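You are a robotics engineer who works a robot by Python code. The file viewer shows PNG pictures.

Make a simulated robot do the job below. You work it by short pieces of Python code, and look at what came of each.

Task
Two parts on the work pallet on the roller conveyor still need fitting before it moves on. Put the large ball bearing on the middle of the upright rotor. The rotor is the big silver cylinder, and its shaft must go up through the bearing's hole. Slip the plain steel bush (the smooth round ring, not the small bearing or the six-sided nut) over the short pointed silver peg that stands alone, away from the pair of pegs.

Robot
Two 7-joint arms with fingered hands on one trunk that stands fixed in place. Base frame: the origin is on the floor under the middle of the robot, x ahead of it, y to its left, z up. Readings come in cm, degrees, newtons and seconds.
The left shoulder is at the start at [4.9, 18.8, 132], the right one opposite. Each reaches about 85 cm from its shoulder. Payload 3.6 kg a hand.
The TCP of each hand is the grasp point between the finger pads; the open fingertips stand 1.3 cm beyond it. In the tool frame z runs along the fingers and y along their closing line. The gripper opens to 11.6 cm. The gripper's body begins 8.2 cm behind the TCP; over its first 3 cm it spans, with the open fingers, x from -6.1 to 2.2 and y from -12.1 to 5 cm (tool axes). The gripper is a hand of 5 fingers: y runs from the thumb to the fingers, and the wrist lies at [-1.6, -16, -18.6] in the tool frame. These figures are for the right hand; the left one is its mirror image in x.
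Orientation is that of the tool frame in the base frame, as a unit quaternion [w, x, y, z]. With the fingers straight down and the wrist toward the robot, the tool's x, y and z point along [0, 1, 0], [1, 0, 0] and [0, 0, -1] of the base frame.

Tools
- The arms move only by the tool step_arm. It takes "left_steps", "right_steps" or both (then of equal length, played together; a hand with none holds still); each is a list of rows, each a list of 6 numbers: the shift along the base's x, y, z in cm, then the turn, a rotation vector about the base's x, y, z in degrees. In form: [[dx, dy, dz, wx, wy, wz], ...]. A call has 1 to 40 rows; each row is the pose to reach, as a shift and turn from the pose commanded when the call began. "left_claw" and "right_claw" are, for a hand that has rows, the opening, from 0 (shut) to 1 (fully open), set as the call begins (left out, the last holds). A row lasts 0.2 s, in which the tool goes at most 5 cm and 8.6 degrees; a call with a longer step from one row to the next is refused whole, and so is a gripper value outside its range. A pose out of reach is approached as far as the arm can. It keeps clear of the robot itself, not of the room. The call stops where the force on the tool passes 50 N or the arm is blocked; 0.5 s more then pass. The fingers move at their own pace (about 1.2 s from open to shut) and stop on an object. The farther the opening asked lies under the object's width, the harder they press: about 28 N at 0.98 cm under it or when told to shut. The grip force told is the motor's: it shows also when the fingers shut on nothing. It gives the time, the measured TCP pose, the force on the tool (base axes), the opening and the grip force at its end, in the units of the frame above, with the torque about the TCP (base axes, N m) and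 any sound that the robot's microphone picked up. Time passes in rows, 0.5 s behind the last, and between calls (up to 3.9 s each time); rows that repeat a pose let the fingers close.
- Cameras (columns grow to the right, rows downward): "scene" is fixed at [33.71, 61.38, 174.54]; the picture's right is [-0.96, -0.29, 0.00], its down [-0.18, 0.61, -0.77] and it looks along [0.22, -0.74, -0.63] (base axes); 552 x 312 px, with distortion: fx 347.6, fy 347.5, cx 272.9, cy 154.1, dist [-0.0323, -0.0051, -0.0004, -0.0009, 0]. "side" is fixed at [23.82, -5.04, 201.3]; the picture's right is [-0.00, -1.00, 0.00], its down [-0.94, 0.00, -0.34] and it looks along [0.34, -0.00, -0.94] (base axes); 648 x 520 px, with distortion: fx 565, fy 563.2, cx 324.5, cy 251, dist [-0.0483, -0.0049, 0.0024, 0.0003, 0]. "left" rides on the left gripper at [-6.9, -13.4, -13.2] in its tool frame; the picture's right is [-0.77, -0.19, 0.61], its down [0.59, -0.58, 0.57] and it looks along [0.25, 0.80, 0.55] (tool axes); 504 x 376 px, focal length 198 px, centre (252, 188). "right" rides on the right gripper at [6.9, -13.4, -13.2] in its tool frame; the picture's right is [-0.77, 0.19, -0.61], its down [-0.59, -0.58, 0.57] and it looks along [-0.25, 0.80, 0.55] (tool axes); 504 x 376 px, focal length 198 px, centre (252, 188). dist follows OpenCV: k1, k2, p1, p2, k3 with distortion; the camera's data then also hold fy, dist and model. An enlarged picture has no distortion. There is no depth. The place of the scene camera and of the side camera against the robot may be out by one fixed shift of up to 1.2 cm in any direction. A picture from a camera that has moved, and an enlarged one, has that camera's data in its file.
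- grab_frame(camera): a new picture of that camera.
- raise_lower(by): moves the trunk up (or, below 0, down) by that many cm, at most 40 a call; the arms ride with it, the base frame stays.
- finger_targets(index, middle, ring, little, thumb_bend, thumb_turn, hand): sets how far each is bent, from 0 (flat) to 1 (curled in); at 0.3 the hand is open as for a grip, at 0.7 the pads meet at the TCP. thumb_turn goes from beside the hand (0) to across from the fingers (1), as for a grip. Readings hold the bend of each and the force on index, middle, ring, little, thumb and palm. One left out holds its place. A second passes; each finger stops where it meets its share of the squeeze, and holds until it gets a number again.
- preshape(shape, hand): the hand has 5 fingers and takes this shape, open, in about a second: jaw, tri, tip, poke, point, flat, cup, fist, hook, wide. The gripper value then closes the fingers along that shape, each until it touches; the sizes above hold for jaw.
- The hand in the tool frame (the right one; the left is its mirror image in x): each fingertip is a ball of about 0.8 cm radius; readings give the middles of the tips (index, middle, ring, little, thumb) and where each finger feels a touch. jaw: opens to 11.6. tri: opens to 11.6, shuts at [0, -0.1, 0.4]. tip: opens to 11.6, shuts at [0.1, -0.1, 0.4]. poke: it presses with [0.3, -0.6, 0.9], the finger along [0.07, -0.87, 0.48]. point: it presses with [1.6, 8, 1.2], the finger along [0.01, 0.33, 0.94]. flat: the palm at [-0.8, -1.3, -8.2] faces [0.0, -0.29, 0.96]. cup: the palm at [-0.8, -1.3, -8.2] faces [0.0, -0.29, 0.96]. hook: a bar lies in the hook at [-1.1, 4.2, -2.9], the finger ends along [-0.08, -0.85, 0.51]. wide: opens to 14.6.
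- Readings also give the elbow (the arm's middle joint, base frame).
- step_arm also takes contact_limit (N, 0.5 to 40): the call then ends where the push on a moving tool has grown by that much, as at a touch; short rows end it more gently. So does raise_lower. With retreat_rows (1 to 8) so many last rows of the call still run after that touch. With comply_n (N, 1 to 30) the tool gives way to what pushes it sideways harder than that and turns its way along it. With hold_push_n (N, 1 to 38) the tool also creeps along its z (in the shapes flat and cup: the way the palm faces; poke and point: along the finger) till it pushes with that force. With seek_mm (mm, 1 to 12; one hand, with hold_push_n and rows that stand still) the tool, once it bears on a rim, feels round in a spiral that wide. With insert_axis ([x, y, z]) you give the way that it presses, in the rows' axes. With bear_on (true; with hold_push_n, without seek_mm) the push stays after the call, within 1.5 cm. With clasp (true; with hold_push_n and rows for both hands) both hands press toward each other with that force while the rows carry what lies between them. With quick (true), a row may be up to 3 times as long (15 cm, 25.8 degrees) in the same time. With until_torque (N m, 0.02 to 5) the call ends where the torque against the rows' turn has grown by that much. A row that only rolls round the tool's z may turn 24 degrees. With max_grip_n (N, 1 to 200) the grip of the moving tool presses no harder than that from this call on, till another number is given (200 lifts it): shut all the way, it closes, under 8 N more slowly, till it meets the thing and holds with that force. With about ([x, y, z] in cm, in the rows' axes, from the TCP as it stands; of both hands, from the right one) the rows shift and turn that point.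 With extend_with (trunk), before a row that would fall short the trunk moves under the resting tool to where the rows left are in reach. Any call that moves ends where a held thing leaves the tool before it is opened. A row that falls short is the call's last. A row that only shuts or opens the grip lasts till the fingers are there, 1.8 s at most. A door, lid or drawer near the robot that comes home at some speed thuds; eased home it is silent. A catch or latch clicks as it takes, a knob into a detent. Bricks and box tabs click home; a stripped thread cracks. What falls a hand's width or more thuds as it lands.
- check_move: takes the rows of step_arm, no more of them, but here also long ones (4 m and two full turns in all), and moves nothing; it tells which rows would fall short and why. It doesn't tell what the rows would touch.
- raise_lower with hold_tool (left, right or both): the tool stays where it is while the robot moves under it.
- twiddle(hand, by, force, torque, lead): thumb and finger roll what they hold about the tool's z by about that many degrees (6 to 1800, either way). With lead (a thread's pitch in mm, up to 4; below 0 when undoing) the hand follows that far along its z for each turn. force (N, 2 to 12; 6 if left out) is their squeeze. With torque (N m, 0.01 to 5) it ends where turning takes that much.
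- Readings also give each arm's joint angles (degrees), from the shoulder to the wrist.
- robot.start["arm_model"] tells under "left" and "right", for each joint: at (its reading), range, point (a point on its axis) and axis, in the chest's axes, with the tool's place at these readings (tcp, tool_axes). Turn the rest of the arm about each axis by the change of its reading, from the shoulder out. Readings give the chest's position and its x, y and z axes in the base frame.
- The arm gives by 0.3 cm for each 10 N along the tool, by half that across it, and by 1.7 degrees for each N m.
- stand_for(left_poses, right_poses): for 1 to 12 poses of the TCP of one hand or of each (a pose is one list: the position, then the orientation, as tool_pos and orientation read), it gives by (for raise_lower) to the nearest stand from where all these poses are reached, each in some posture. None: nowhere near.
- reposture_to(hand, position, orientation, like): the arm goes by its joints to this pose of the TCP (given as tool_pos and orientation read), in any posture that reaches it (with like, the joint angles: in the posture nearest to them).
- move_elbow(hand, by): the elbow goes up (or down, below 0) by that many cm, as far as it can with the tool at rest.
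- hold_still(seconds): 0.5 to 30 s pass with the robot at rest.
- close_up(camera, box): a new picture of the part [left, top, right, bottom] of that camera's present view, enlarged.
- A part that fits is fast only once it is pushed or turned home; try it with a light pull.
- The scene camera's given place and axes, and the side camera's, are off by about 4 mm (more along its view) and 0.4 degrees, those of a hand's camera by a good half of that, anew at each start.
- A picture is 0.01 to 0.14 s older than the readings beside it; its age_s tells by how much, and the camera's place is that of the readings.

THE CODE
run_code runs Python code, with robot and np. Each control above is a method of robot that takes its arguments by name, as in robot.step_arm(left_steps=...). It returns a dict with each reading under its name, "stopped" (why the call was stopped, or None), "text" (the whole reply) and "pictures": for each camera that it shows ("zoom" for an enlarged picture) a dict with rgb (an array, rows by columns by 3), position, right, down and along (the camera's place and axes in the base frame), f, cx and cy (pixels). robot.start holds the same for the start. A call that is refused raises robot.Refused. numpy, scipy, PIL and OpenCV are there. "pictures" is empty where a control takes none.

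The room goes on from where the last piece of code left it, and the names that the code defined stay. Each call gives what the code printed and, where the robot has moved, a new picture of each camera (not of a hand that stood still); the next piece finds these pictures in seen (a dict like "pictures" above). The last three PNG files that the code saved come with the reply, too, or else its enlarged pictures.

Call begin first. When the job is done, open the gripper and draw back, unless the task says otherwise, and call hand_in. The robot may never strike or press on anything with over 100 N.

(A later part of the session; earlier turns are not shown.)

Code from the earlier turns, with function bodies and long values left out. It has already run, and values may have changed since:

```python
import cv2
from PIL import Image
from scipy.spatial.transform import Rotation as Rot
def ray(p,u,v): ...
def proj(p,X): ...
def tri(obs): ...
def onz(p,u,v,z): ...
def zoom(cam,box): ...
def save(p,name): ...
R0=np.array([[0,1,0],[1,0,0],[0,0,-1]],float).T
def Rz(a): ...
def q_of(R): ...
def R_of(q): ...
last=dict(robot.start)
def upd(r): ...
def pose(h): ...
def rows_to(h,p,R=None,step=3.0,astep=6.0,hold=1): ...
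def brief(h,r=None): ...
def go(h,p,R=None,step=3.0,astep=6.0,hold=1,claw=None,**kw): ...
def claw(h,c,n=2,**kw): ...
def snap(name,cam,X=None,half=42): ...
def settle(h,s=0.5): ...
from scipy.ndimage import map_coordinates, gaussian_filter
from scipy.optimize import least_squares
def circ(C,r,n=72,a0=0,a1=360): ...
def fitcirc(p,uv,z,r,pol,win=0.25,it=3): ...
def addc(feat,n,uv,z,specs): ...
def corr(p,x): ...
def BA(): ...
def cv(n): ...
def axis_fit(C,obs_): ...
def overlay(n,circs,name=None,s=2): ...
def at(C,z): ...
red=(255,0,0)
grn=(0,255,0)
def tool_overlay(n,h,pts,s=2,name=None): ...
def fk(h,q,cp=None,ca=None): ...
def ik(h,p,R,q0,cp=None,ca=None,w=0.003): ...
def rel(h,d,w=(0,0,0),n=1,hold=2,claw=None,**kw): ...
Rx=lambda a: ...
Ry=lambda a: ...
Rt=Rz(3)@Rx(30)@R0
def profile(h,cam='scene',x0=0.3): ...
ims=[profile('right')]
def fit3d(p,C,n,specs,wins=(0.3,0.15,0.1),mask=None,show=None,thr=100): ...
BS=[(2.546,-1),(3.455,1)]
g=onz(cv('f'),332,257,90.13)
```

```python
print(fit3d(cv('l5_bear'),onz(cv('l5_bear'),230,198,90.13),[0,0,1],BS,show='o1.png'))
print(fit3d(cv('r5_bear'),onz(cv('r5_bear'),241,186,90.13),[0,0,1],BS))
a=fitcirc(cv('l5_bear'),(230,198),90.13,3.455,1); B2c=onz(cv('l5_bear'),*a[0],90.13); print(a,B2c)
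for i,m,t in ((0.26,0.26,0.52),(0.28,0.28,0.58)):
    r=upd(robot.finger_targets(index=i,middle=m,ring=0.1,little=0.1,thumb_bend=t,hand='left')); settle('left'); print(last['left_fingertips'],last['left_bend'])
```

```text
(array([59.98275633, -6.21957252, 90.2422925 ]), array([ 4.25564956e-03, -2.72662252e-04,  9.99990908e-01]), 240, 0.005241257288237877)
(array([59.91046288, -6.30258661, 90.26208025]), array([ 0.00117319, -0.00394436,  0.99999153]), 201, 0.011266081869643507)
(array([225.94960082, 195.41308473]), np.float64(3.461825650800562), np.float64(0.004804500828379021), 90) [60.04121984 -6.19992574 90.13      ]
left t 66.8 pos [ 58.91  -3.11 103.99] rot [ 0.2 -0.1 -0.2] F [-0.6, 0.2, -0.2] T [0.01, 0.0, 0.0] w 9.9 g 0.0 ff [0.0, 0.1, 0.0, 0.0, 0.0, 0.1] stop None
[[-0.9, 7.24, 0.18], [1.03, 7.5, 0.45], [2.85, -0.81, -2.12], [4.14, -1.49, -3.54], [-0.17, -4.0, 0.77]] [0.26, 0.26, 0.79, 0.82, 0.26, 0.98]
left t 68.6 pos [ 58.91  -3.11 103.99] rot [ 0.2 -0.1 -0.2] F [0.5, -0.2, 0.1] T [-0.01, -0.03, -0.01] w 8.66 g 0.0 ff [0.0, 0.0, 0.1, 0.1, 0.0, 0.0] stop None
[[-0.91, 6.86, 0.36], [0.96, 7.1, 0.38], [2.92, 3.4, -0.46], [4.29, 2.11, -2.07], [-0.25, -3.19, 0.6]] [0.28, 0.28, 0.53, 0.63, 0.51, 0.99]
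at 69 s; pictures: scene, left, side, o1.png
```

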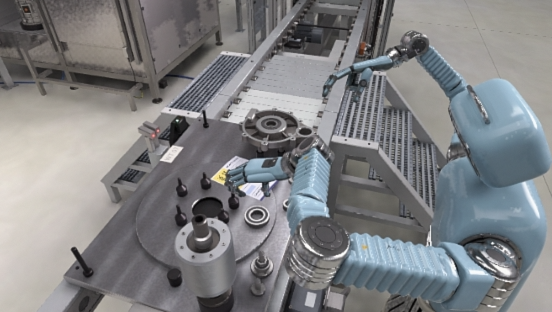

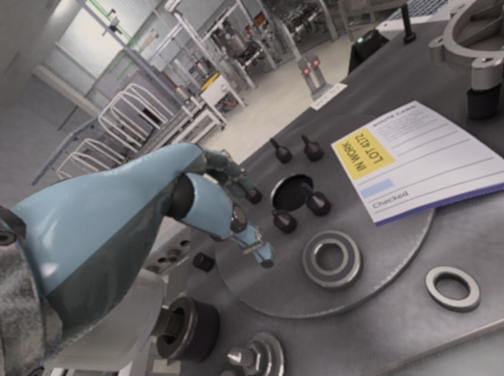

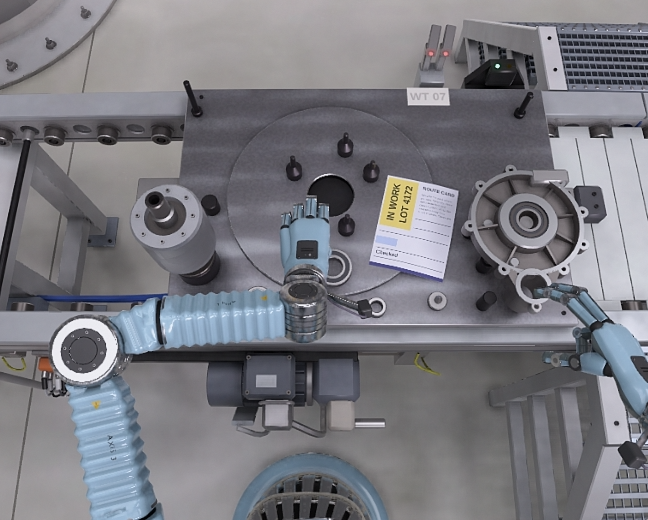

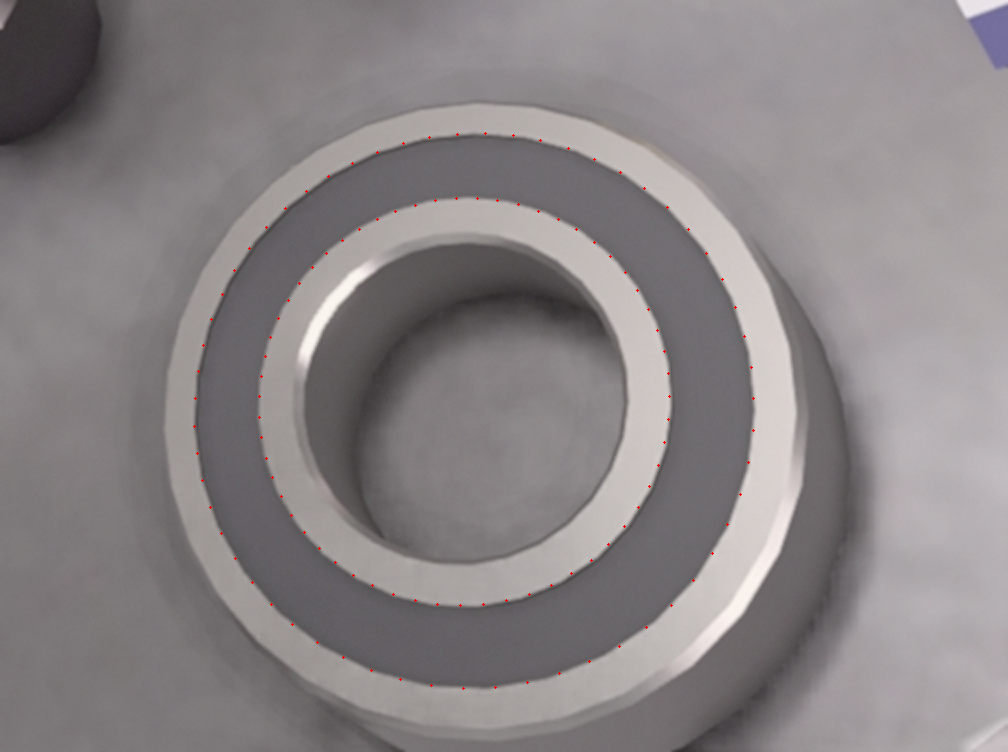

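```python
settle('left',2); print(last['left_fingertips'],last['left_bend'])
settle('left',2); print(last['left_fingertips'],last['left_bend'])
```

```text
left t 70.6 pos [ 58.9   -3.11 103.99] rot [ 0.2 -0.1 -0.2] F [-0.6, 1.0, -0.3] T [0.0, 0.02, 0.01] w 8.27 g 0.1 ff [0.0, 0.1, 0.1, 0.0, 0.0, 0.1] stop None
[[-0.91, 6.86, 0.36], [0.96, 7.1, 0.38], [2.99, 7.22, -0.7], [4.58, 4.79, -2.02], [-0.37, -2.77, 0.48]] [0.28, 0.28, 0.26, 0.44, 0.56, 0.98]
left t 72.6 pos [ 58.9   -3.11 103.99] rot [ 0.2 -0.1 -0.2] F [0.3, 0.5, 0.2] T [0.0, -0.01, 0.02] w 7.06 g 0.1 ff [0.0, 0.1, 0.1, 0.0, 0.0, 0.0] stop None
[[-0.91, 6.86, 0.36], [0.96, 7.1, 0.38], [3.2, 9.4, -1.29], [4.96, 6.72, -2.56], [-0.61, -1.6, 0.51]] [0.28, 0.28, 0.15, 0.29, 0.7, 0.98]
at 73 s; pictures: scene, left, side
```

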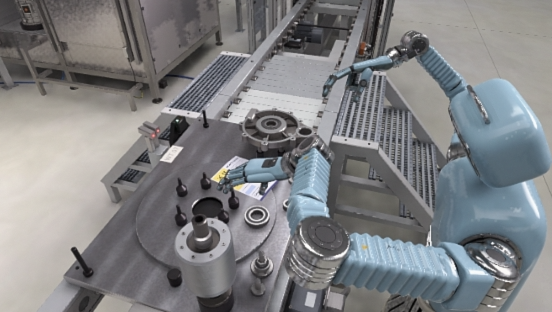

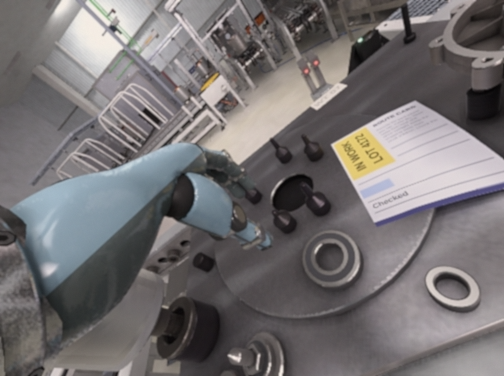

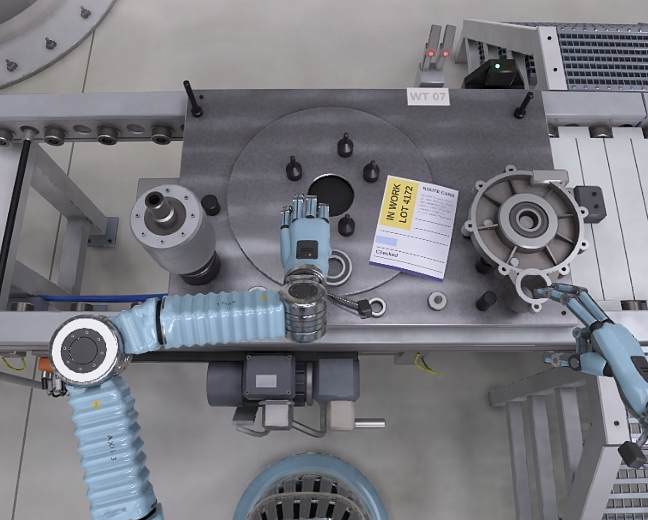

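```python
for k in range(4):
    settle('left',2); print(last['left_fingertips'],last['left_bend'])
```

```text
left t 74.6 pos [ 58.9   -3.11 103.99] rot [ 0.2 -0.1  0. ] F [-0.1, 0.1, -0.2] T [-0.01, 0.02, -0.02] w 7.36 g 0.1 ff [0.1, 0.0, 0.0, 0.0, 0.1, 0.0] stop None
[[-0.91, 6.86, 0.36], [0.96, 7.1, 0.38], [3.32, 10.31, -1.92], [5.29, 8.05, -3.67], [-0.46, -1.83, 0.51]] [0.28, 0.28, 0.1, 0.1, 0.7, 0.98]
left t 76.6 pos [ 58.9   -3.11 103.99] rot [ 0.2 -0.1 -0.2] F [-0.8, -0.1, -0.5] T [0.03, 0.02, -0.01] w 8.15 g 0.2 ff [0.0, 0.0, 0.0, 0.0, 0.0, 0.0] stop None
[[-0.91, 6.86, 0.36], [0.96, 7.1, 0.38], [3.32, 10.31, -1.92], [5.29, 8.05, -3.67], [-0.44, -2.76, 0.44]] [0.28, 0.28, 0.1, 0.1, 0.58, 0.98]
left t 78.6 pos [ 58.9   -3.11 103.99] rot [ 0.2 -0.1 -0.2] F [-0.2, -0.4, -0.7] T [0.02, 0.01, 0.01] w 8.15 g 0.0 ff [0.0, 0.0, 0.0, 0.0, 0.0, 0.1] stop None
[[-0.91, 6.86, 0.36], [0.96, 7.1, 0.38], [3.32, 10.31, -1.92], [5.29, 8.05, -3.67], [-0.44, -2.76, 0.44]] [0.28, 0.28, 0.1, 0.1, 0.58, 0.98]
left t 80.6 pos [ 58.9   -3.11 103.99] rot [ 0.2 -0.1  0. ] F [-0.2, -0.1, 0.1] T [0.02, 0.02, -0.02] w 8.15 g 0.1 ff [0.0, 0.1, 0.0, 0.0, 0.1, 0.0] stop None
[[-0.91, 6.86, 0.36], [0.96, 7.1, 0.38], [3.32, 10.31, -1.92], [5.29, 8.05, -3.67], [-0.44, -2.76, 0.44]] [0.28, 0.28, 0.1, 0.1, 0.58, 0.98]
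at 81 s; pictures: scene, left, side
```

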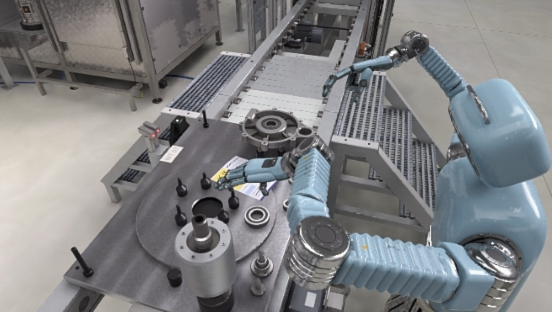

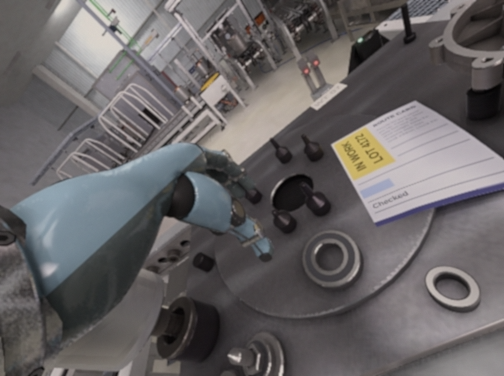

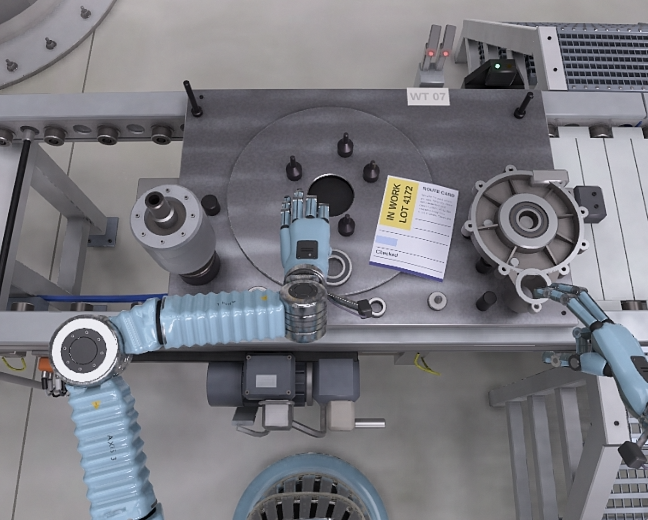

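```python
rel('left',[0,0,0],hold=0,max_grip_n=200)
r=upd(robot.finger_targets(index=0.26,middle=0.26,ring=0.22,little=0.25,thumb_bend=0.52,thumb_turn=1.0,hand='left')); print(last['left_fingertips'],last['left_bend'])
B2c=np.array([60.02,-6.22,90.13])
G=B2c-R0@np.array([-0.05,2.15,0]); print(G)
r=go('left',[G[0],G[1],93.5],R0,step=1.5,hold=3); settle('left',2); print(last['left_fingertips'],last['left_bend'])
snap('l6_bear','left',B2c,half=55); overlay('l6_bear',[(B2c,3.455,red),(B2c,2.546,red)],'o1.png')
```

```text
left t 80.9 pos [ 58.9   -3.11 103.99] rot [ 0.2 -0.1  0. ] F [0.4, -0.3, 0.6] T [0.01, -0.01, 0.01] w 8.15 g 0.0 ff [0.0, 0.0, 0.0, 0.1, 0.1, 0.0] stop None
[[-0.92, 7.35, 0.12], [1.02, 7.54, 0.41], [3.03, 8.26, -0.69], [4.67, 6.99, -2.29], [0.02, -3.36, 0.52]] [0.26, 0.26, 0.21, 0.26, 0.53, 1.0]
[57.87 -6.17 90.13]
left t 84.8 pos [57.85 -6.2  93.5 ] rot [0.  0.3 0. ] F [-0.6, -0.3, -0.2] T [-0.02, 0.01, 0.02] w 8.03 g 0.1 ff [0.0, 0.0, 0.0, 0.1, 0.0, 0.0] stop None
left t 86.8 pos [57.86 -6.2  93.51] rot [0.  0.3 0. ] F [-0.5, -1.1, 0.5] T [0.02, 0.02, 0.01] w 8.09 g 0.1 ff [0.0, 0.1, 0.1, 0.1, 0.1, 0.0] stop None
[[-0.92, 7.35, 0.12], [1.02, 7.54, 0.41], [2.92, 8.24, -0.48], [4.61, 6.93, -2.29], [-0.14, -2.17, 0.59]] [0.26, 0.26, 0.22, 0.26, 0.27, 1.0]
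at 87 s; pictures: scene, left, side, o1.png
```

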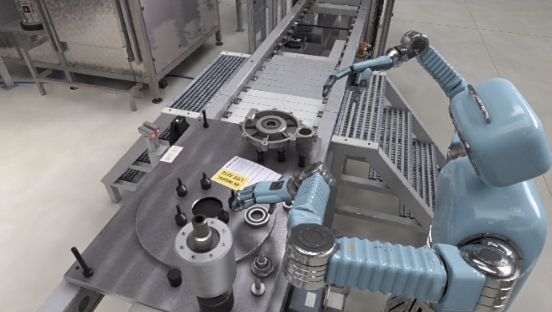

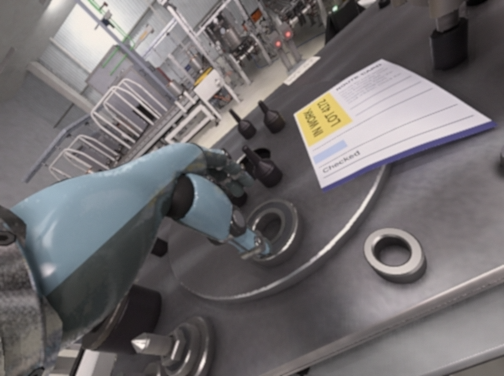

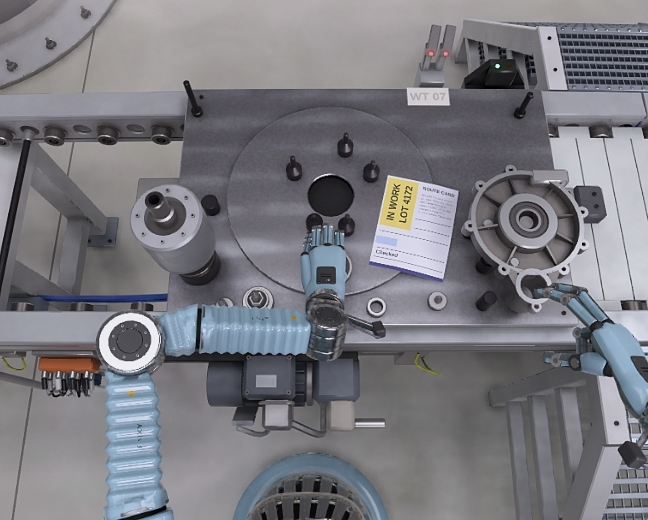

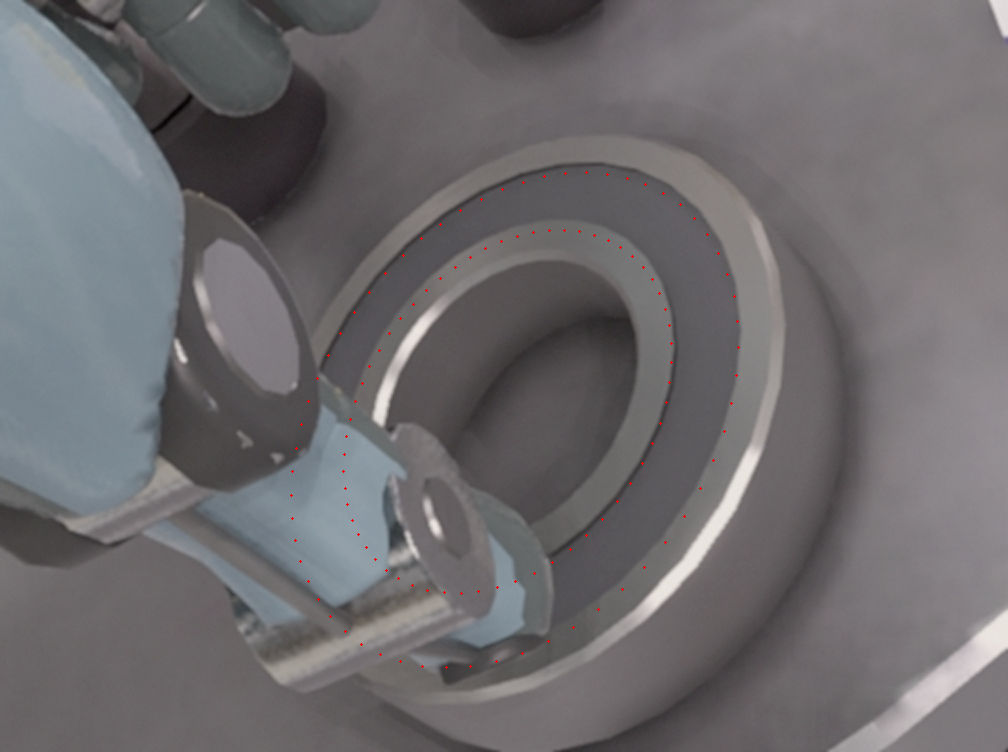

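```python
for k in range(10):
    r=upd(robot.hold_still(seconds=1)); print(r['time_s'],r['left_fingertips'][4],r['left_bend'][4:],r['left_gripper_width'],r['left_finger forces'],'|',r['right_fingertips'][4],r['right_bend'][4:])
```

```text
87.8 [-0.19, -2.09, 0.66] [0.36, 1.0] 8.03 [0.1, 0.1, 0.0, 0.1, 0.0, 0.1] | [0.5, -0.86, 0.35] [0.72, 0.99]
88.8 [-0.23, -2.16, 0.64] [0.36, 1.0] 8.06 [0.1, 0.0, 0.0, 0.1, 0.0, 0.0] | [0.5, -0.86, 0.35] [0.72, 0.99]
89.8 [-0.23, -2.16, 0.64] [0.28, 1.0] 8.08 [0.1, 0.0, 0.0, 0.0, 0.0, 0.0] | [0.5, -0.86, 0.35] [0.72, 0.99]
90.8 [-0.23, -2.16, 0.64] [0.36, 1.0] 8.02 [0.1, 0.1, 0.0, 0.0, 0.0, 0.0] | [0.5, -0.86, 0.35] [0.72, 0.99]
91.8 [-0.23, -2.16, 0.64] [0.36, 1.0] 8.07 [0.0, 0.0, 0.0, 0.0, 0.1, 0.0] | [0.5, -0.86, 0.35] [0.72, 0.99]
92.8 [-0.23, -2.16, 0.64] [0.28, 1.0] 8.09 [0.0, 0.0, 0.0, 0.0, 0.1, 0.0] | [0.46, -0.85, 0.31] [0.72, 0.99]
93.8 [-0.23, -2.16, 0.64] [0.36, 1.0] 8.01 [0.1, 0.1, 0.0, 0.0, 0.1, 0.0] | [0.46, -0.85, 0.31] [0.72, 0.99]
94.8 [-0.23, -2.16, 0.64] [0.36, 1.0] 8.06 [0.0, 0.0, 0.0, 0.0, 0.0, 0.0] | [0.46, -0.85, 0.31] [0.72, 0.99]
95.8 [-0.23, -2.16, 0.64] [0.3, 1.0] 8.1 [0.1, 0.0, 0.0, 0.1, 0.0, 0.0] | [0.46, -0.85, 0.31] [0.72, 0.99]
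96.8 [-0.23, -2.16, 0.64] [0.36, 1.0] 8.06 [0.1, 0.0, 0.1, 0.0, 0.1, 0.1] | [0.46, -0.85, 0.31] [0.72, 0.99]
at 97 s; pictures: scene, side
```

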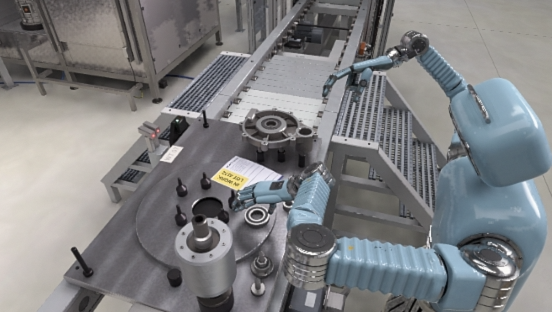

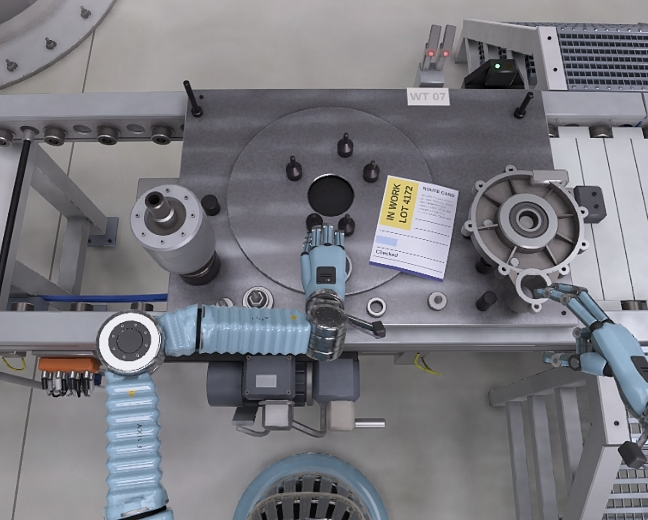

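```python
def profile(h,cam='scene',x0=0.0,half=46,yr=(-8,11),zr=(-8,5)):
    p,R=pose(h); snap('pf',cam,p+R@np.array([0,1.5,-2]),half=half); q=cv('pf')
    ys=np.arange(*yr,0.03);zs=np.arange(*zr,0.03);Y,Z=np.meshgrid(ys,zs)
    X=p+np.stack([0*Y+x0,Y,Z],-1).reshape(-1,3)@R.T
    d=X-q['position'];u=(d@q['right'])/(d@q['along'])*q['f']+q['cx'];v=(d@q['down'])/(d@q['along'])*q['f']+q['cy']
    im=cv2.remap(np.asarray(q['rgb']).astype(np.uint8),u.reshape(Y.shape).astype(np.float32),v.reshape(Y.shape).astype(np.float32),cv2.INTER_CUBIC)
    im=(255*(im/255.)**0.75).astype(np.uint8)
    for y in range(*yr):
        for z in range(*zr): cv2.circle(im,(int((y-yr[0])/.03),int((z-zr[0])/.03)),2 if (y==0 or z==0) else 1,grn,-1)
    for t in last[h+'_fingertips']: cv2.circle(im,(int((t[1]-yr[0])/.03),int((t[2]-zr[0])/.03)),2,red,-1)
    return im
ims=[profile('left','right')]
r=upd(robot.finger_targets(thumb_bend=0.52,hand='left')); print(r['text'])
for k in range(5):
    r=upd(robot.hold_still(seconds=1)); print(r['time_s'],r['left_fingertips'][4],r['left_bend'][4:],r['left_gripper_width'])
ims.append(profile('left','right'))
Image.fromarray(np.hstack(ims)).save('o1.png')
```

```text
time_s: 97.9
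left_tool_pos: [57.86, -6.2, 93.51]
left_orientation: [-0.002, 0.707, 0.707, -0.002]
left_force: [-0.9, -0.4, 0.0]
left_mean force: [0.04, 0.12, 0.01]
left_ft_torque: [-0.03, 0.01, 0.0]
left_gripper_width: 8.05
left_grasp_force: 0.0
left_shape: fingers
left_bend: [0.26, 0.26, 0.22, 0.26, 0.36, 1.0]
left_finger forces: [0.1, 0.0, 0.1, 0.0, 0.1, 0.1]
left_fingertips: [[-0.92, 7.35, 0.12], [1.02, 7.54, 0.41], [2.92, 8.24, -0.48], [4.61, 6.93, -2.29], [-0.23, -2.16, 0.64]]
left_joint angles: [95.3, 33.7, -85.9, 103.7, 41.8, -80.6, 99.1]
left_elbow: [38.21, 23.42, 119.06]
right_tool_pos: [38.03, -37.71, 118.1]
right_orientation: [-0.187, 0.666, 0.7, 0.177]
right_force: [0.5, 0.4, -0.2]
right_mean force: [0.05, 0.09, -0.1]
right_ft_torque: [0.01, 0.01, 0.01]
right_gripper_width: 7.92
right_grasp_force: 0.1
right_shape: fingers
right_bend: [0.2, 0.2, 0.95, 0.96, 0.72, 0.99]
right_finger forces: [0.0, 0.0, 0.0, 0.0, 0.0, 0.0]
right_fingertips: [[0.97, 8.51, -0.48], [-1.03, 8.94, -0.05], [-2.65, -2.68, -5.11], [-3.73, -2.9, -5.99], [0.46, -0.85, 0.31]]
right_joint angles: [-24.7, 80.8, 70.5, 110.4, 113.7, -76.8, 24.5]
right_elbow: [0.73, -50.03, 114.89]
trunk travel left (down, up): [-35.1, 41.2]
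chest position: [3.57, -0.03, 115.89]
chest axes: [[0.9935, 0.0001, -0.1142], [0.0, 1.0, 0.0005], [0.1142, -0.0005, 0.9935]]
98.9 [-0.23, -2.16, 0.64] [0.36, 1.0] 8.07
99.9 [-0.16, -2.31, 0.56] [0.29, 1.0] 8.14
100.9 [-0.21, -2.15, 0.65] [0.36, 1.0] 8.11
101.9 [-0.21, -2.15, 0.65] [0.36, 1.0] 8.11
102.9 [-0.17, -2.38, 0.65] [0.3, 1.0] 8.14
at 103 s; pictures: scene, side, o1.png
```

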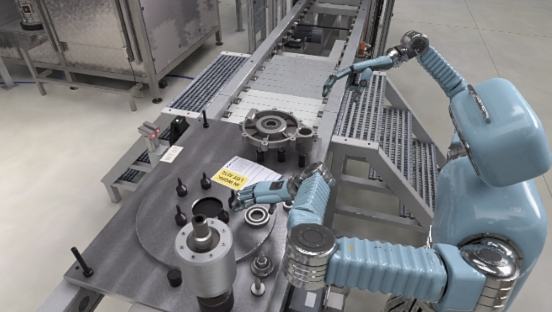

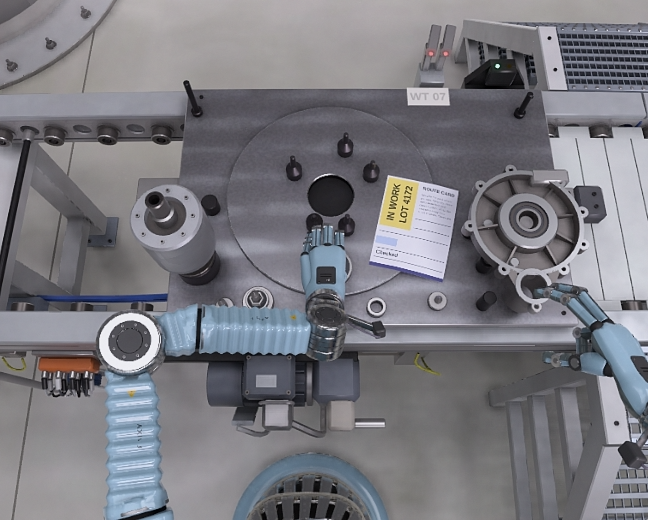

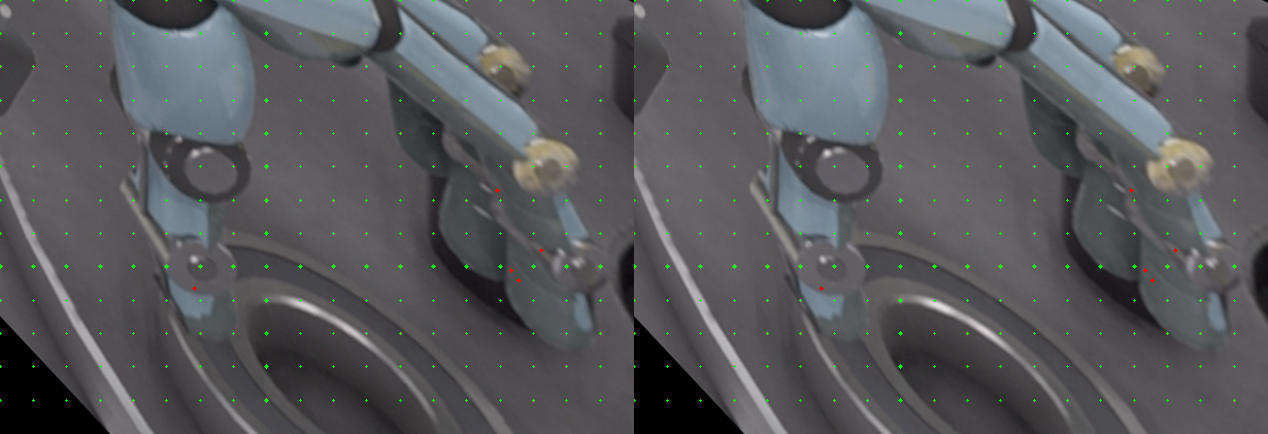

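```python
rel('left',[0,0,7],n=4,hold=1)
def watch(n=4,s=1,h='left'):
    for k in range(n):
        r=upd(robot.hold_still(seconds=s)); print(r['time_s'],r[h+'_fingertips'],r[h+'_bend'],r[h+'_gripper_width'],r[h+'_finger forces'])
r=upd(robot.preshape(shape='jaw',hand='left')); watch(2)
r=claw('left',0.5,n=4); watch(2)
r=upd(robot.finger_targets(index=0.26,middle=0.26,ring=0.22,little=0.25,hand='left')); watch(5)
```

```text
left t 104.4 pos [ 58.    -6.13 100.3 ] rot [0.  0.3 0. ] F [0.4, 0.3, -0.3] T [-0.02, 0.0, -0.02] w 8.05 g 0.0 ff [0.1, 0.0, 0.0, 0.1, 0.0, 0.0] stop None
106.4 [[-0.97, 6.6, 0.45], [1.1, 6.6, 0.44], [2.67, 6.79, -0.12], [4.47, 6.71, -2.04], [0.07, -6.68, 0.4]] [0.3, 0.3, 0.3, 0.3, 0.23, 0.98] 11.53 [0.0, 0.1, 0.0, 0.0, 0.0, 0.1]
107.4 [[-0.97, 6.6, 0.45], [1.1, 6.6, 0.44], [2.67, 6.79, -0.12], [4.47, 6.71, -2.04], [0.07, -6.68, 0.4]] [0.3, 0.3, 0.3, 0.3, 0.23, 0.98] 11.53 [0.0, 0.1, 0.0, 0.0, 0.0, 0.1]
left t 109.5 pos [ 57.92  -6.15 100.35] rot [0.  0.3 0. ] F [0.2, -0.3, 0.0] T [-0.01, -0.01, 0.03] w 5.74 g 0.0 ff [0.1, 0.1, 0.1, 0.1, 0.0, 0.0] stop None
110.5 [[-0.82, 3.69, 0.48], [0.99, 3.67, 0.46], [2.7, 3.74, -0.17], [4.41, 3.98, -1.62], [-0.01, -3.64, 0.55]] [0.5, 0.5, 0.5, 0.5, 0.5, 1.0] 5.76 [0.0, 0.0, 0.1, 0.1, 0.0, 0.0]
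111.5 [[-0.82, 3.69, 0.48], [0.99, 3.67, 0.46], [2.7, 3.74, -0.17], [4.41, 3.98, -1.62], [-0.01, -3.64, 0.55]] [0.5, 0.5, 0.5, 0.5, 0.5, 1.0] 5.76 [0.0, 0.0, 0.0, 0.0, 0.1, 0.0]
113.8 [[-0.89, 7.27, 0.17], [1.0, 7.51, 0.43], [2.85, 7.97, -0.39], [4.24, 5.6, -1.37], [-0.01, -3.64, 0.55]] [0.26, 0.26, 0.24, 0.39, 0.35, 1.0] 9.59 [0.0, 0.0, 0.0, 0.0, 0.1, 0.0]
114.8 [[-0.89, 7.27, 0.17], [1.0, 7.51, 0.43], [2.9, 8.18, -0.51], [4.66, 6.89, -2.24], [-0.01, -3.64, 0.55]] [0.26, 0.26, 0.22, 0.26, 0.35, 1.0] 9.6 [0.1, 0.0, 0.0, 0.0, 0.0, 0.1]
115.8 [[-0.89, 7.27, 0.17], [1.0, 7.51, 0.43], [2.9, 8.18, -0.51], [4.63, 6.77, -2.04], [-0.01, -3.64, 0.55]] [0.26, 0.26, 0.22, 0.27, 0.35, 1.0] 9.6 [0.0, 0.0, 0.0, 0.0, 0.0, 0.1]
116.8 [[-0.89, 7.27, 0.17], [1.0, 7.51, 0.43], [2.9, 8.18, -0.51], [4.62, 6.86, -2.21], [-0.01, -3.64, 0.55]] [0.26, 0.26, 0.22, 0.27, 0.35, 1.0] 9.6 [0.0, 0.0, 0.0, 0.0, 0.0, 0.0]
117.8 [[-0.89, 7.27, 0.17], [1.0, 7.51, 0.43], [2.9, 8.18, -0.51], [4.62, 6.86, -2.21], [-0.01, -3.64, 0.55]] [0.26, 0.26, 0.22, 0.27, 0.35, 1.0] 9.6 [0.0, 0.1, 0.1, 0.1, 0.1, 0.0]
at 118 s; pictures: scene, left, side
```

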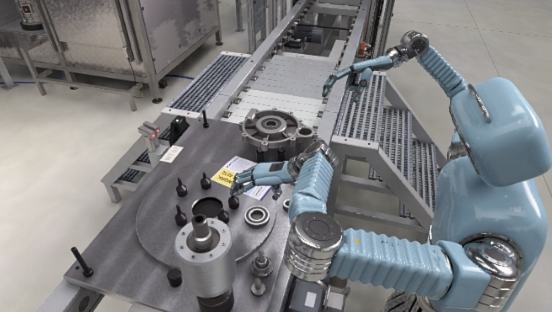

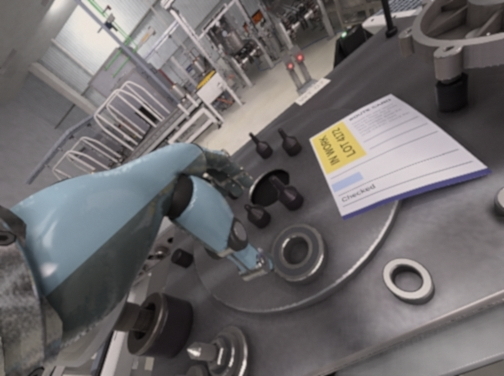

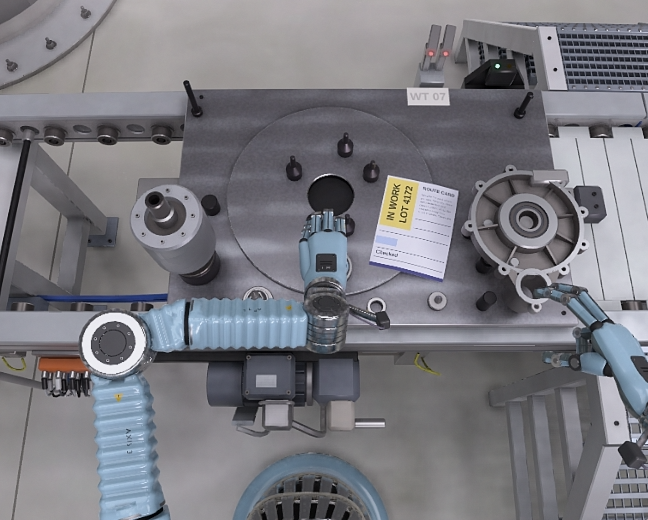

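```python
r=claw('left',0.3,n=4); watch(1)
r=upd(robot.finger_targets(index=0.225,middle=0.235,ring=0.19,little=0.25,hand='left')); watch(5)
G=B2c-R0@np.array([-0.0,2.75,0]); print(G)
r=go('left',[G[0],G[1],92.3],R0,step=1.5,hold=3); watch(2); brief('left')
snap('l6_bear','left',B2c,half=55); overlay('l6_bear',[(B2c,3.455,red),(B2c,2.546,red)],'o1.png')
p,R=pose('left')
c=fit3d(cv('l6_bear'),B2c+[0,0,.1],[0,0,1],BS,mask=lambda u,v:u>190+max(0,v-170)*1.0); print(c,R.T@(c[0]-p))
```

```text
left t 120.9 pos [ 57.92  -6.15 100.35] rot [0.  0.3 0. ] F [-0.7, -0.2, -0.5] T [-0.01, 0.02, -0.01] w 3.41 g 0.1 ff [0.0, 0.1, 0.1, 0.0, 0.0, 0.0] stop None
121.9 [[-0.85, 2.49, 0.42], [0.98, 2.52, 0.36], [2.82, 2.55, -0.15], [4.43, 2.9, -1.56], [0.04, -2.59, 0.38]] [0.58, 0.58, 0.58, 0.58, 0.58, 1.0] 3.41 [0.0, 0.1, 0.0, 0.1, 0.0, 0.0]
124.2 [[-1.01, 7.53, -0.06], [1.07, 8.18, 0.15], [2.85, 7.67, -0.54], [4.16, 4.77, -1.21], [0.05, -2.46, 0.59]] [0.25, 0.23, 0.24, 0.45, 0.36, 1.0] 8.43 [0.0, 0.0, 0.0, 0.0, 0.0, 0.0]
125.2 [[-1.0, 8.14, -0.22], [1.07, 8.18, 0.15], [3.0, 8.67, -0.72], [4.32, 5.84, -1.44], [-0.05, -2.64, 0.48]] [0.22, 0.23, 0.19, 0.38, 0.35, 1.0] 9.3 [0.0, 0.0, 0.1, 0.1, 0.1, 0.0]
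126.2 [[-1.0, 8.14, -0.22], [1.07, 8.18, 0.15], [3.0, 8.67, -0.72], [4.59, 6.68, -2.05], [-0.05, -2.64, 0.48]] [0.22, 0.23, 0.19, 0.3, 0.35, 1.0] 9.3 [0.1, 0.0, 0.0, 0.0, 0.1, 0.0]
127.2 [[-1.0, 8.14, -0.22], [1.07, 8.18, 0.15], [3.0, 8.67, -0.72], [4.64, 6.88, -2.27], [-0.05, -2.64, 0.48]] [0.22, 0.23, 0.19, 0.26, 0.35, 1.0] 9.3 [0.1, 0.0, 0.0, 0.0, 0.1, 0.0]
128.2 [[-1.0, 8.14, -0.22], [1.07, 8.18, 0.15], [3.0, 8.67, -0.72], [4.64, 6.88, -2.27], [-0.05, -2.64, 0.48]] [0.22, 0.23, 0.19, 0.26, 0.35, 1.0] 9.3 [0.1, 0.1, 0.1, 0.0, 0.0, 0.0]
[57.27 -6.22 90.13]
left t 130.0 pos [57.28 -6.3  92.53] rot [-0.2 -0.2  0.1] F [0.2, -0.8, 0.2] T [0.01, 0.03, -0.01] w 9.3 g 0.1 ff [0.0, 0.0, 0.1, 0.1, 0.0, 0.1] stop None
131.0 [[-1.0, 8.14, -0.22], [1.07, 8.18, 0.15], [3.0, 8.67, -0.72], [4.64, 6.88, -2.27], [-0.05, -2.64, 0.48]] [0.22, 0.23, 0.19, 0.26, 0.35, 1.0] 9.3 [0.0, 0.0, 0.0, 0.0, 0.0, 0.0]
132.0 [[-1.0, 8.14, -0.22], [1.07, 8.18, 0.15], [3.0, 8.67, -0.72], [4.64, 6.88, -2.27], [-0.05, -2.64, 0.48]] [0.22, 0.23, 0.19, 0.26, 0.35, 1.0] 9.3 [0.1, 0.1, 0.0, 0.1, 0.0, 0.1]
left t 132.0 pos [57.27 -6.29 92.55] rot [-0.2 -0.2  0. ] F [0.6, -0.2, -1.3] T [0.01, 0.01, -0.01] w 9.3 g 0.1 ff [0.1, 0.1, 0.0, 0.1, 0.0, 0.1] stop None
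(array([59.98945371, -6.25229007, 90.12739193]), array([0.00690639, 0.00503641, 0.99996347]), 118, 0.007628648255798787) [0.04801378 2.70914985 2.43394375]
at 132 s; pictures: scene, left, side, o1.png
```

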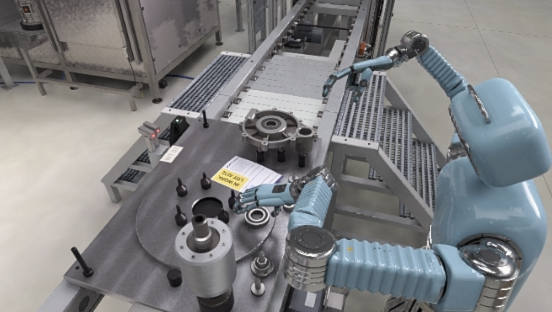

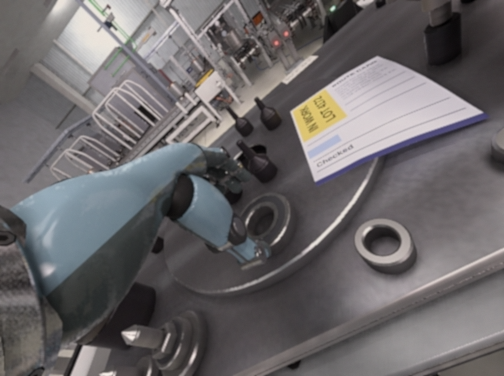

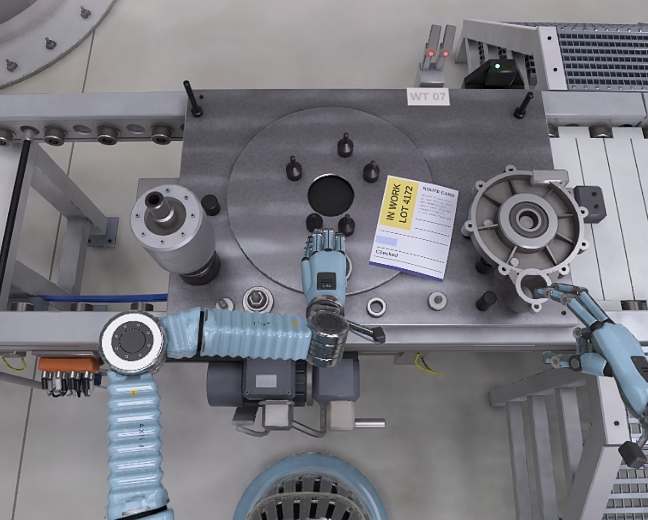

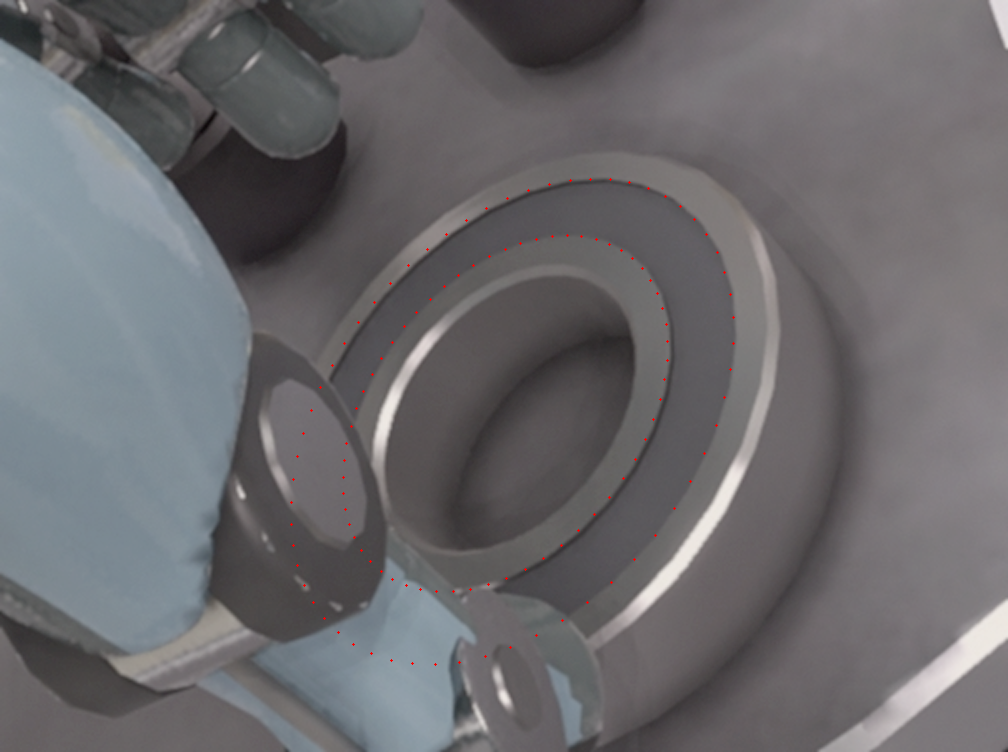

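```python
r=rel('left',[0,0.05,-3.1],n=20,hold=2,contact_limit=2.5); print(r.get('left_touch'),r['left_fingertips'])
snap('l7','left',B2c,half=60); snap('r7','right',B2c+[0,0,2],half=42)
```

```text
left t 136.4 pos [57.23 -6.27 89.83] rot [-0.2 -0.1  0. ] F [0.4, -0.3, 0.6] T [-0.01, 0.04, 0.04] w 9.31 g 0.1 ff [0.0, 0.1, 0.0, 0.0, 0.8, 0.0] stop stopped in row 20 (left hand): the force on the tool changed by as much as was asked; the commanded pose now lies on the row's line, as far along as the tool got
[None, None, None, None, [-0.44, -2.89, 1.55]] [[-1.0, 8.14, -0.22], [1.07, 8.18, 0.15], [3.0, 8.67, -0.72], [4.64, 6.88, -2.27], [-0.05, -2.64, 0.48]]
at 136 s; pictures: scene, left, side, 227_zoom.png, 229_zoom.png
```

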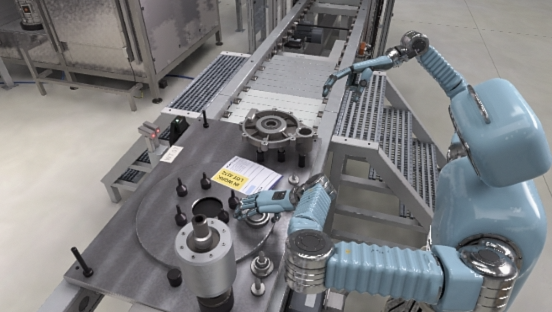

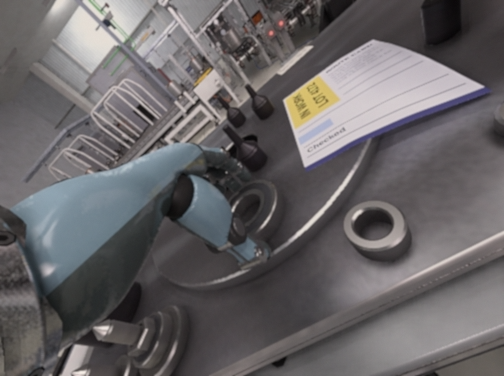

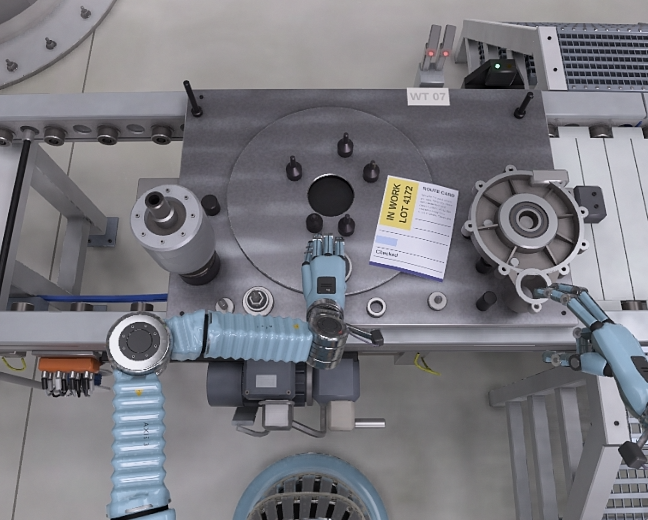

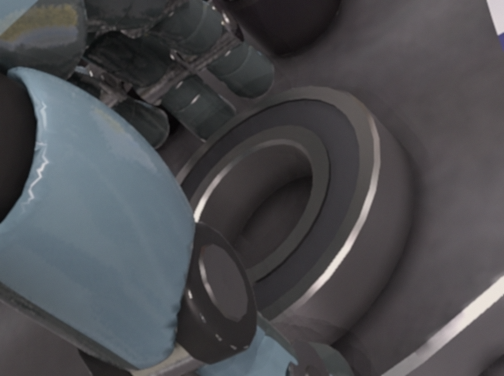

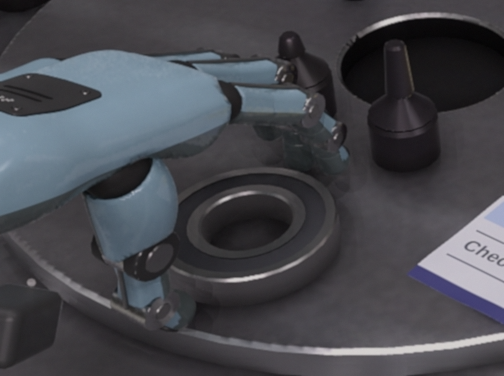

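```python
r=rel('left',[0.42,0,0.08],n=3,hold=2); print(r.get('left_touch'))
r=upd(robot.finger_targets(index=0.36,middle=0.36,hand='left')); print(r.get('left_touch'),r['left_finger forces'],r['left_fingertips'])
watch(3); print(last.get('left_touch'),last['left_force'],last['left_grasp_force'])
snap('r7','right',B2c+[0,0,2],half=42)
```

```text
left t 137.8 pos [57.84 -6.24 89.84] rot [-0.2 -0.2  0. ] F [-0.3, 0.4, 0.3] T [-0.03, -0.01, -0.02] w 9.31 g 0.0 ff [0.1, 0.0, 0.0, 0.0, 0.0, 0.0] stop None
None
[[-0.84, 5.49, 0.46], [0.92, 5.58, 0.58], None, None, [-0.03, -2.41, 0.51]] [3.8, 4.1, 0.0, 0.0, 7.3, 0.0] [[-0.95, 6.08, 0.45], [0.97, 6.06, 0.68], [3.0, 8.67, -0.72], [4.64, 6.88, -2.27], [0.0, -3.04, 0.39]]
140.1 [[-0.95, 6.08, 0.45], [0.97, 6.06, 0.68], [3.0, 8.67, -0.72], [4.64, 6.88, -2.27], [0.09, -3.02, 0.51]] [0.33, 0.33, 0.19, 0.26, 0.35, 1.0] 7.68 [3.5, 5.6, 0.0, 0.1, 7.6, 0.0]
141.1 [[-0.95, 6.08, 0.45], [0.97, 6.06, 0.68], [3.0, 8.67, -0.72], [4.64, 6.88, -2.27], [0.09, -3.02, 0.51]] [0.33, 0.33, 0.19, 0.26, 0.35, 1.0] 7.67 [3.7, 5.6, 0.0, 0.0, 7.7, 0.1]
142.1 [[-0.95, 6.08, 0.45], [0.97, 6.06, 0.68], [3.0, 8.67, -0.72], [4.64, 6.88, -2.27], [0.09, -3.02, 0.51]] [0.33, 0.33, 0.19, 0.26, 0.35, 1.0] 7.67 [3.6, 5.6, 0.1, 0.0, 7.7, 0.0]
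[[-0.75, 5.46, 0.52], [0.86, 5.61, 0.61], None, None, [0.01, -2.32, 0.66]] [1.5, -0.6, 2.7] 8.4
at 142 s; pictures: scene, left, side, 237_zoom.png
```

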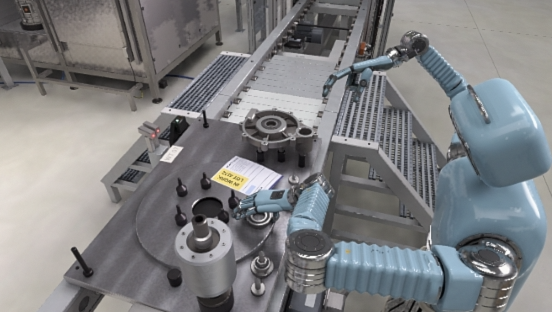

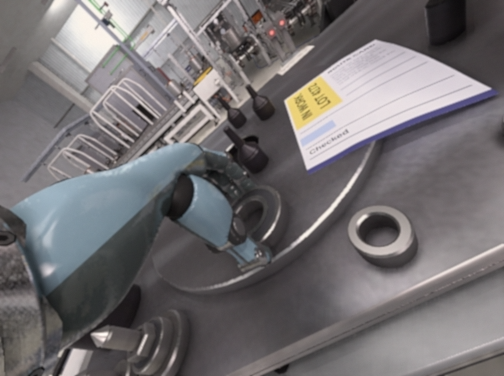

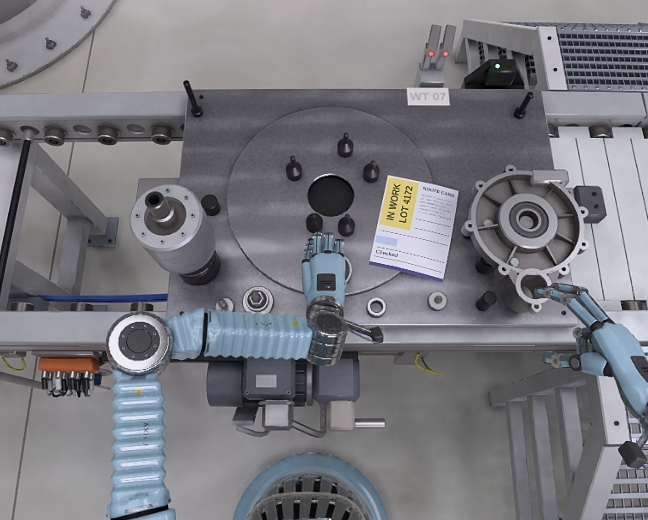

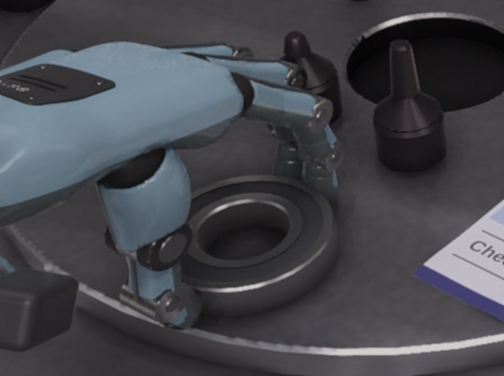

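```python
r=upd(robot.finger_targets(thumb_bend=0.7,hand='left')); print(r.get('left_touch'),r['left_finger forces'],r['left_fingertips'])
watch(4); print(last.get('left_touch'),last['left_force'],last['left_grasp_force'])
snap('r7','right',B2c+[0,0,2],half=42)
```

```text
[[-0.8, 5.48, 0.58], [0.98, 5.39, 0.34], None, None, [0.03, -2.62, 0.71]] [1.9, 9.0, 0.0, 0.0, 10.7, 0.0] [[-0.97, 5.97, 0.62], [0.91, 5.86, 0.34], [3.0, 8.67, -0.72], [4.64, 6.88, -2.27], [0.13, -3.2, 0.58]]
143.9 [[-0.97, 5.97, 0.62], [0.91, 5.86, 0.34], [3.0, 8.67, -0.72], [4.64, 6.88, -2.27], [0.13, -3.2, 0.58]] [0.34, 0.35, 0.19, 0.26, 0.33, 1.0] 7.67 [1.7, 9.2, 0.0, 0.1, 10.2, 0.0]
144.9 [[-0.97, 5.97, 0.62], [0.91, 5.86, 0.34], [3.0, 8.67, -0.72], [4.64, 6.88, -2.27], [0.13, -3.2, 0.58]] [0.34, 0.35, 0.19, 0.26, 0.33, 1.0] 7.67 [1.9, 9.2, 0.0, 0.0, 10.2, 0.0]
145.9 [[-0.97, 5.97, 0.62], [0.91, 5.86, 0.34], [3.0, 8.67, -0.72], [4.64, 6.88, -2.27], [0.13, -3.2, 0.58]] [0.34, 0.35, 0.19, 0.26, 0.33, 1.0] 7.67 [1.8, 9.0, 0.0, 0.0, 10.1, 0.1]
146.9 [[-0.97, 5.97, 0.62], [0.91, 5.86, 0.34], [3.0, 8.67, -0.72], [4.64, 6.88, -2.27], [0.13, -3.2, 0.58]] [0.34, 0.35, 0.19, 0.26, 0.33, 1.0] 7.67 [1.8, 8.9, 0.0, 0.0, 10.2, 0.0]
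[[-0.83, 5.37, 0.6], [0.9, 5.46, 0.38], None, None, [0.09, -2.55, 0.67]] [0.7, -1.0, 1.6] 11.1
at 147 s; pictures: scene, side, 245_zoom.png
```

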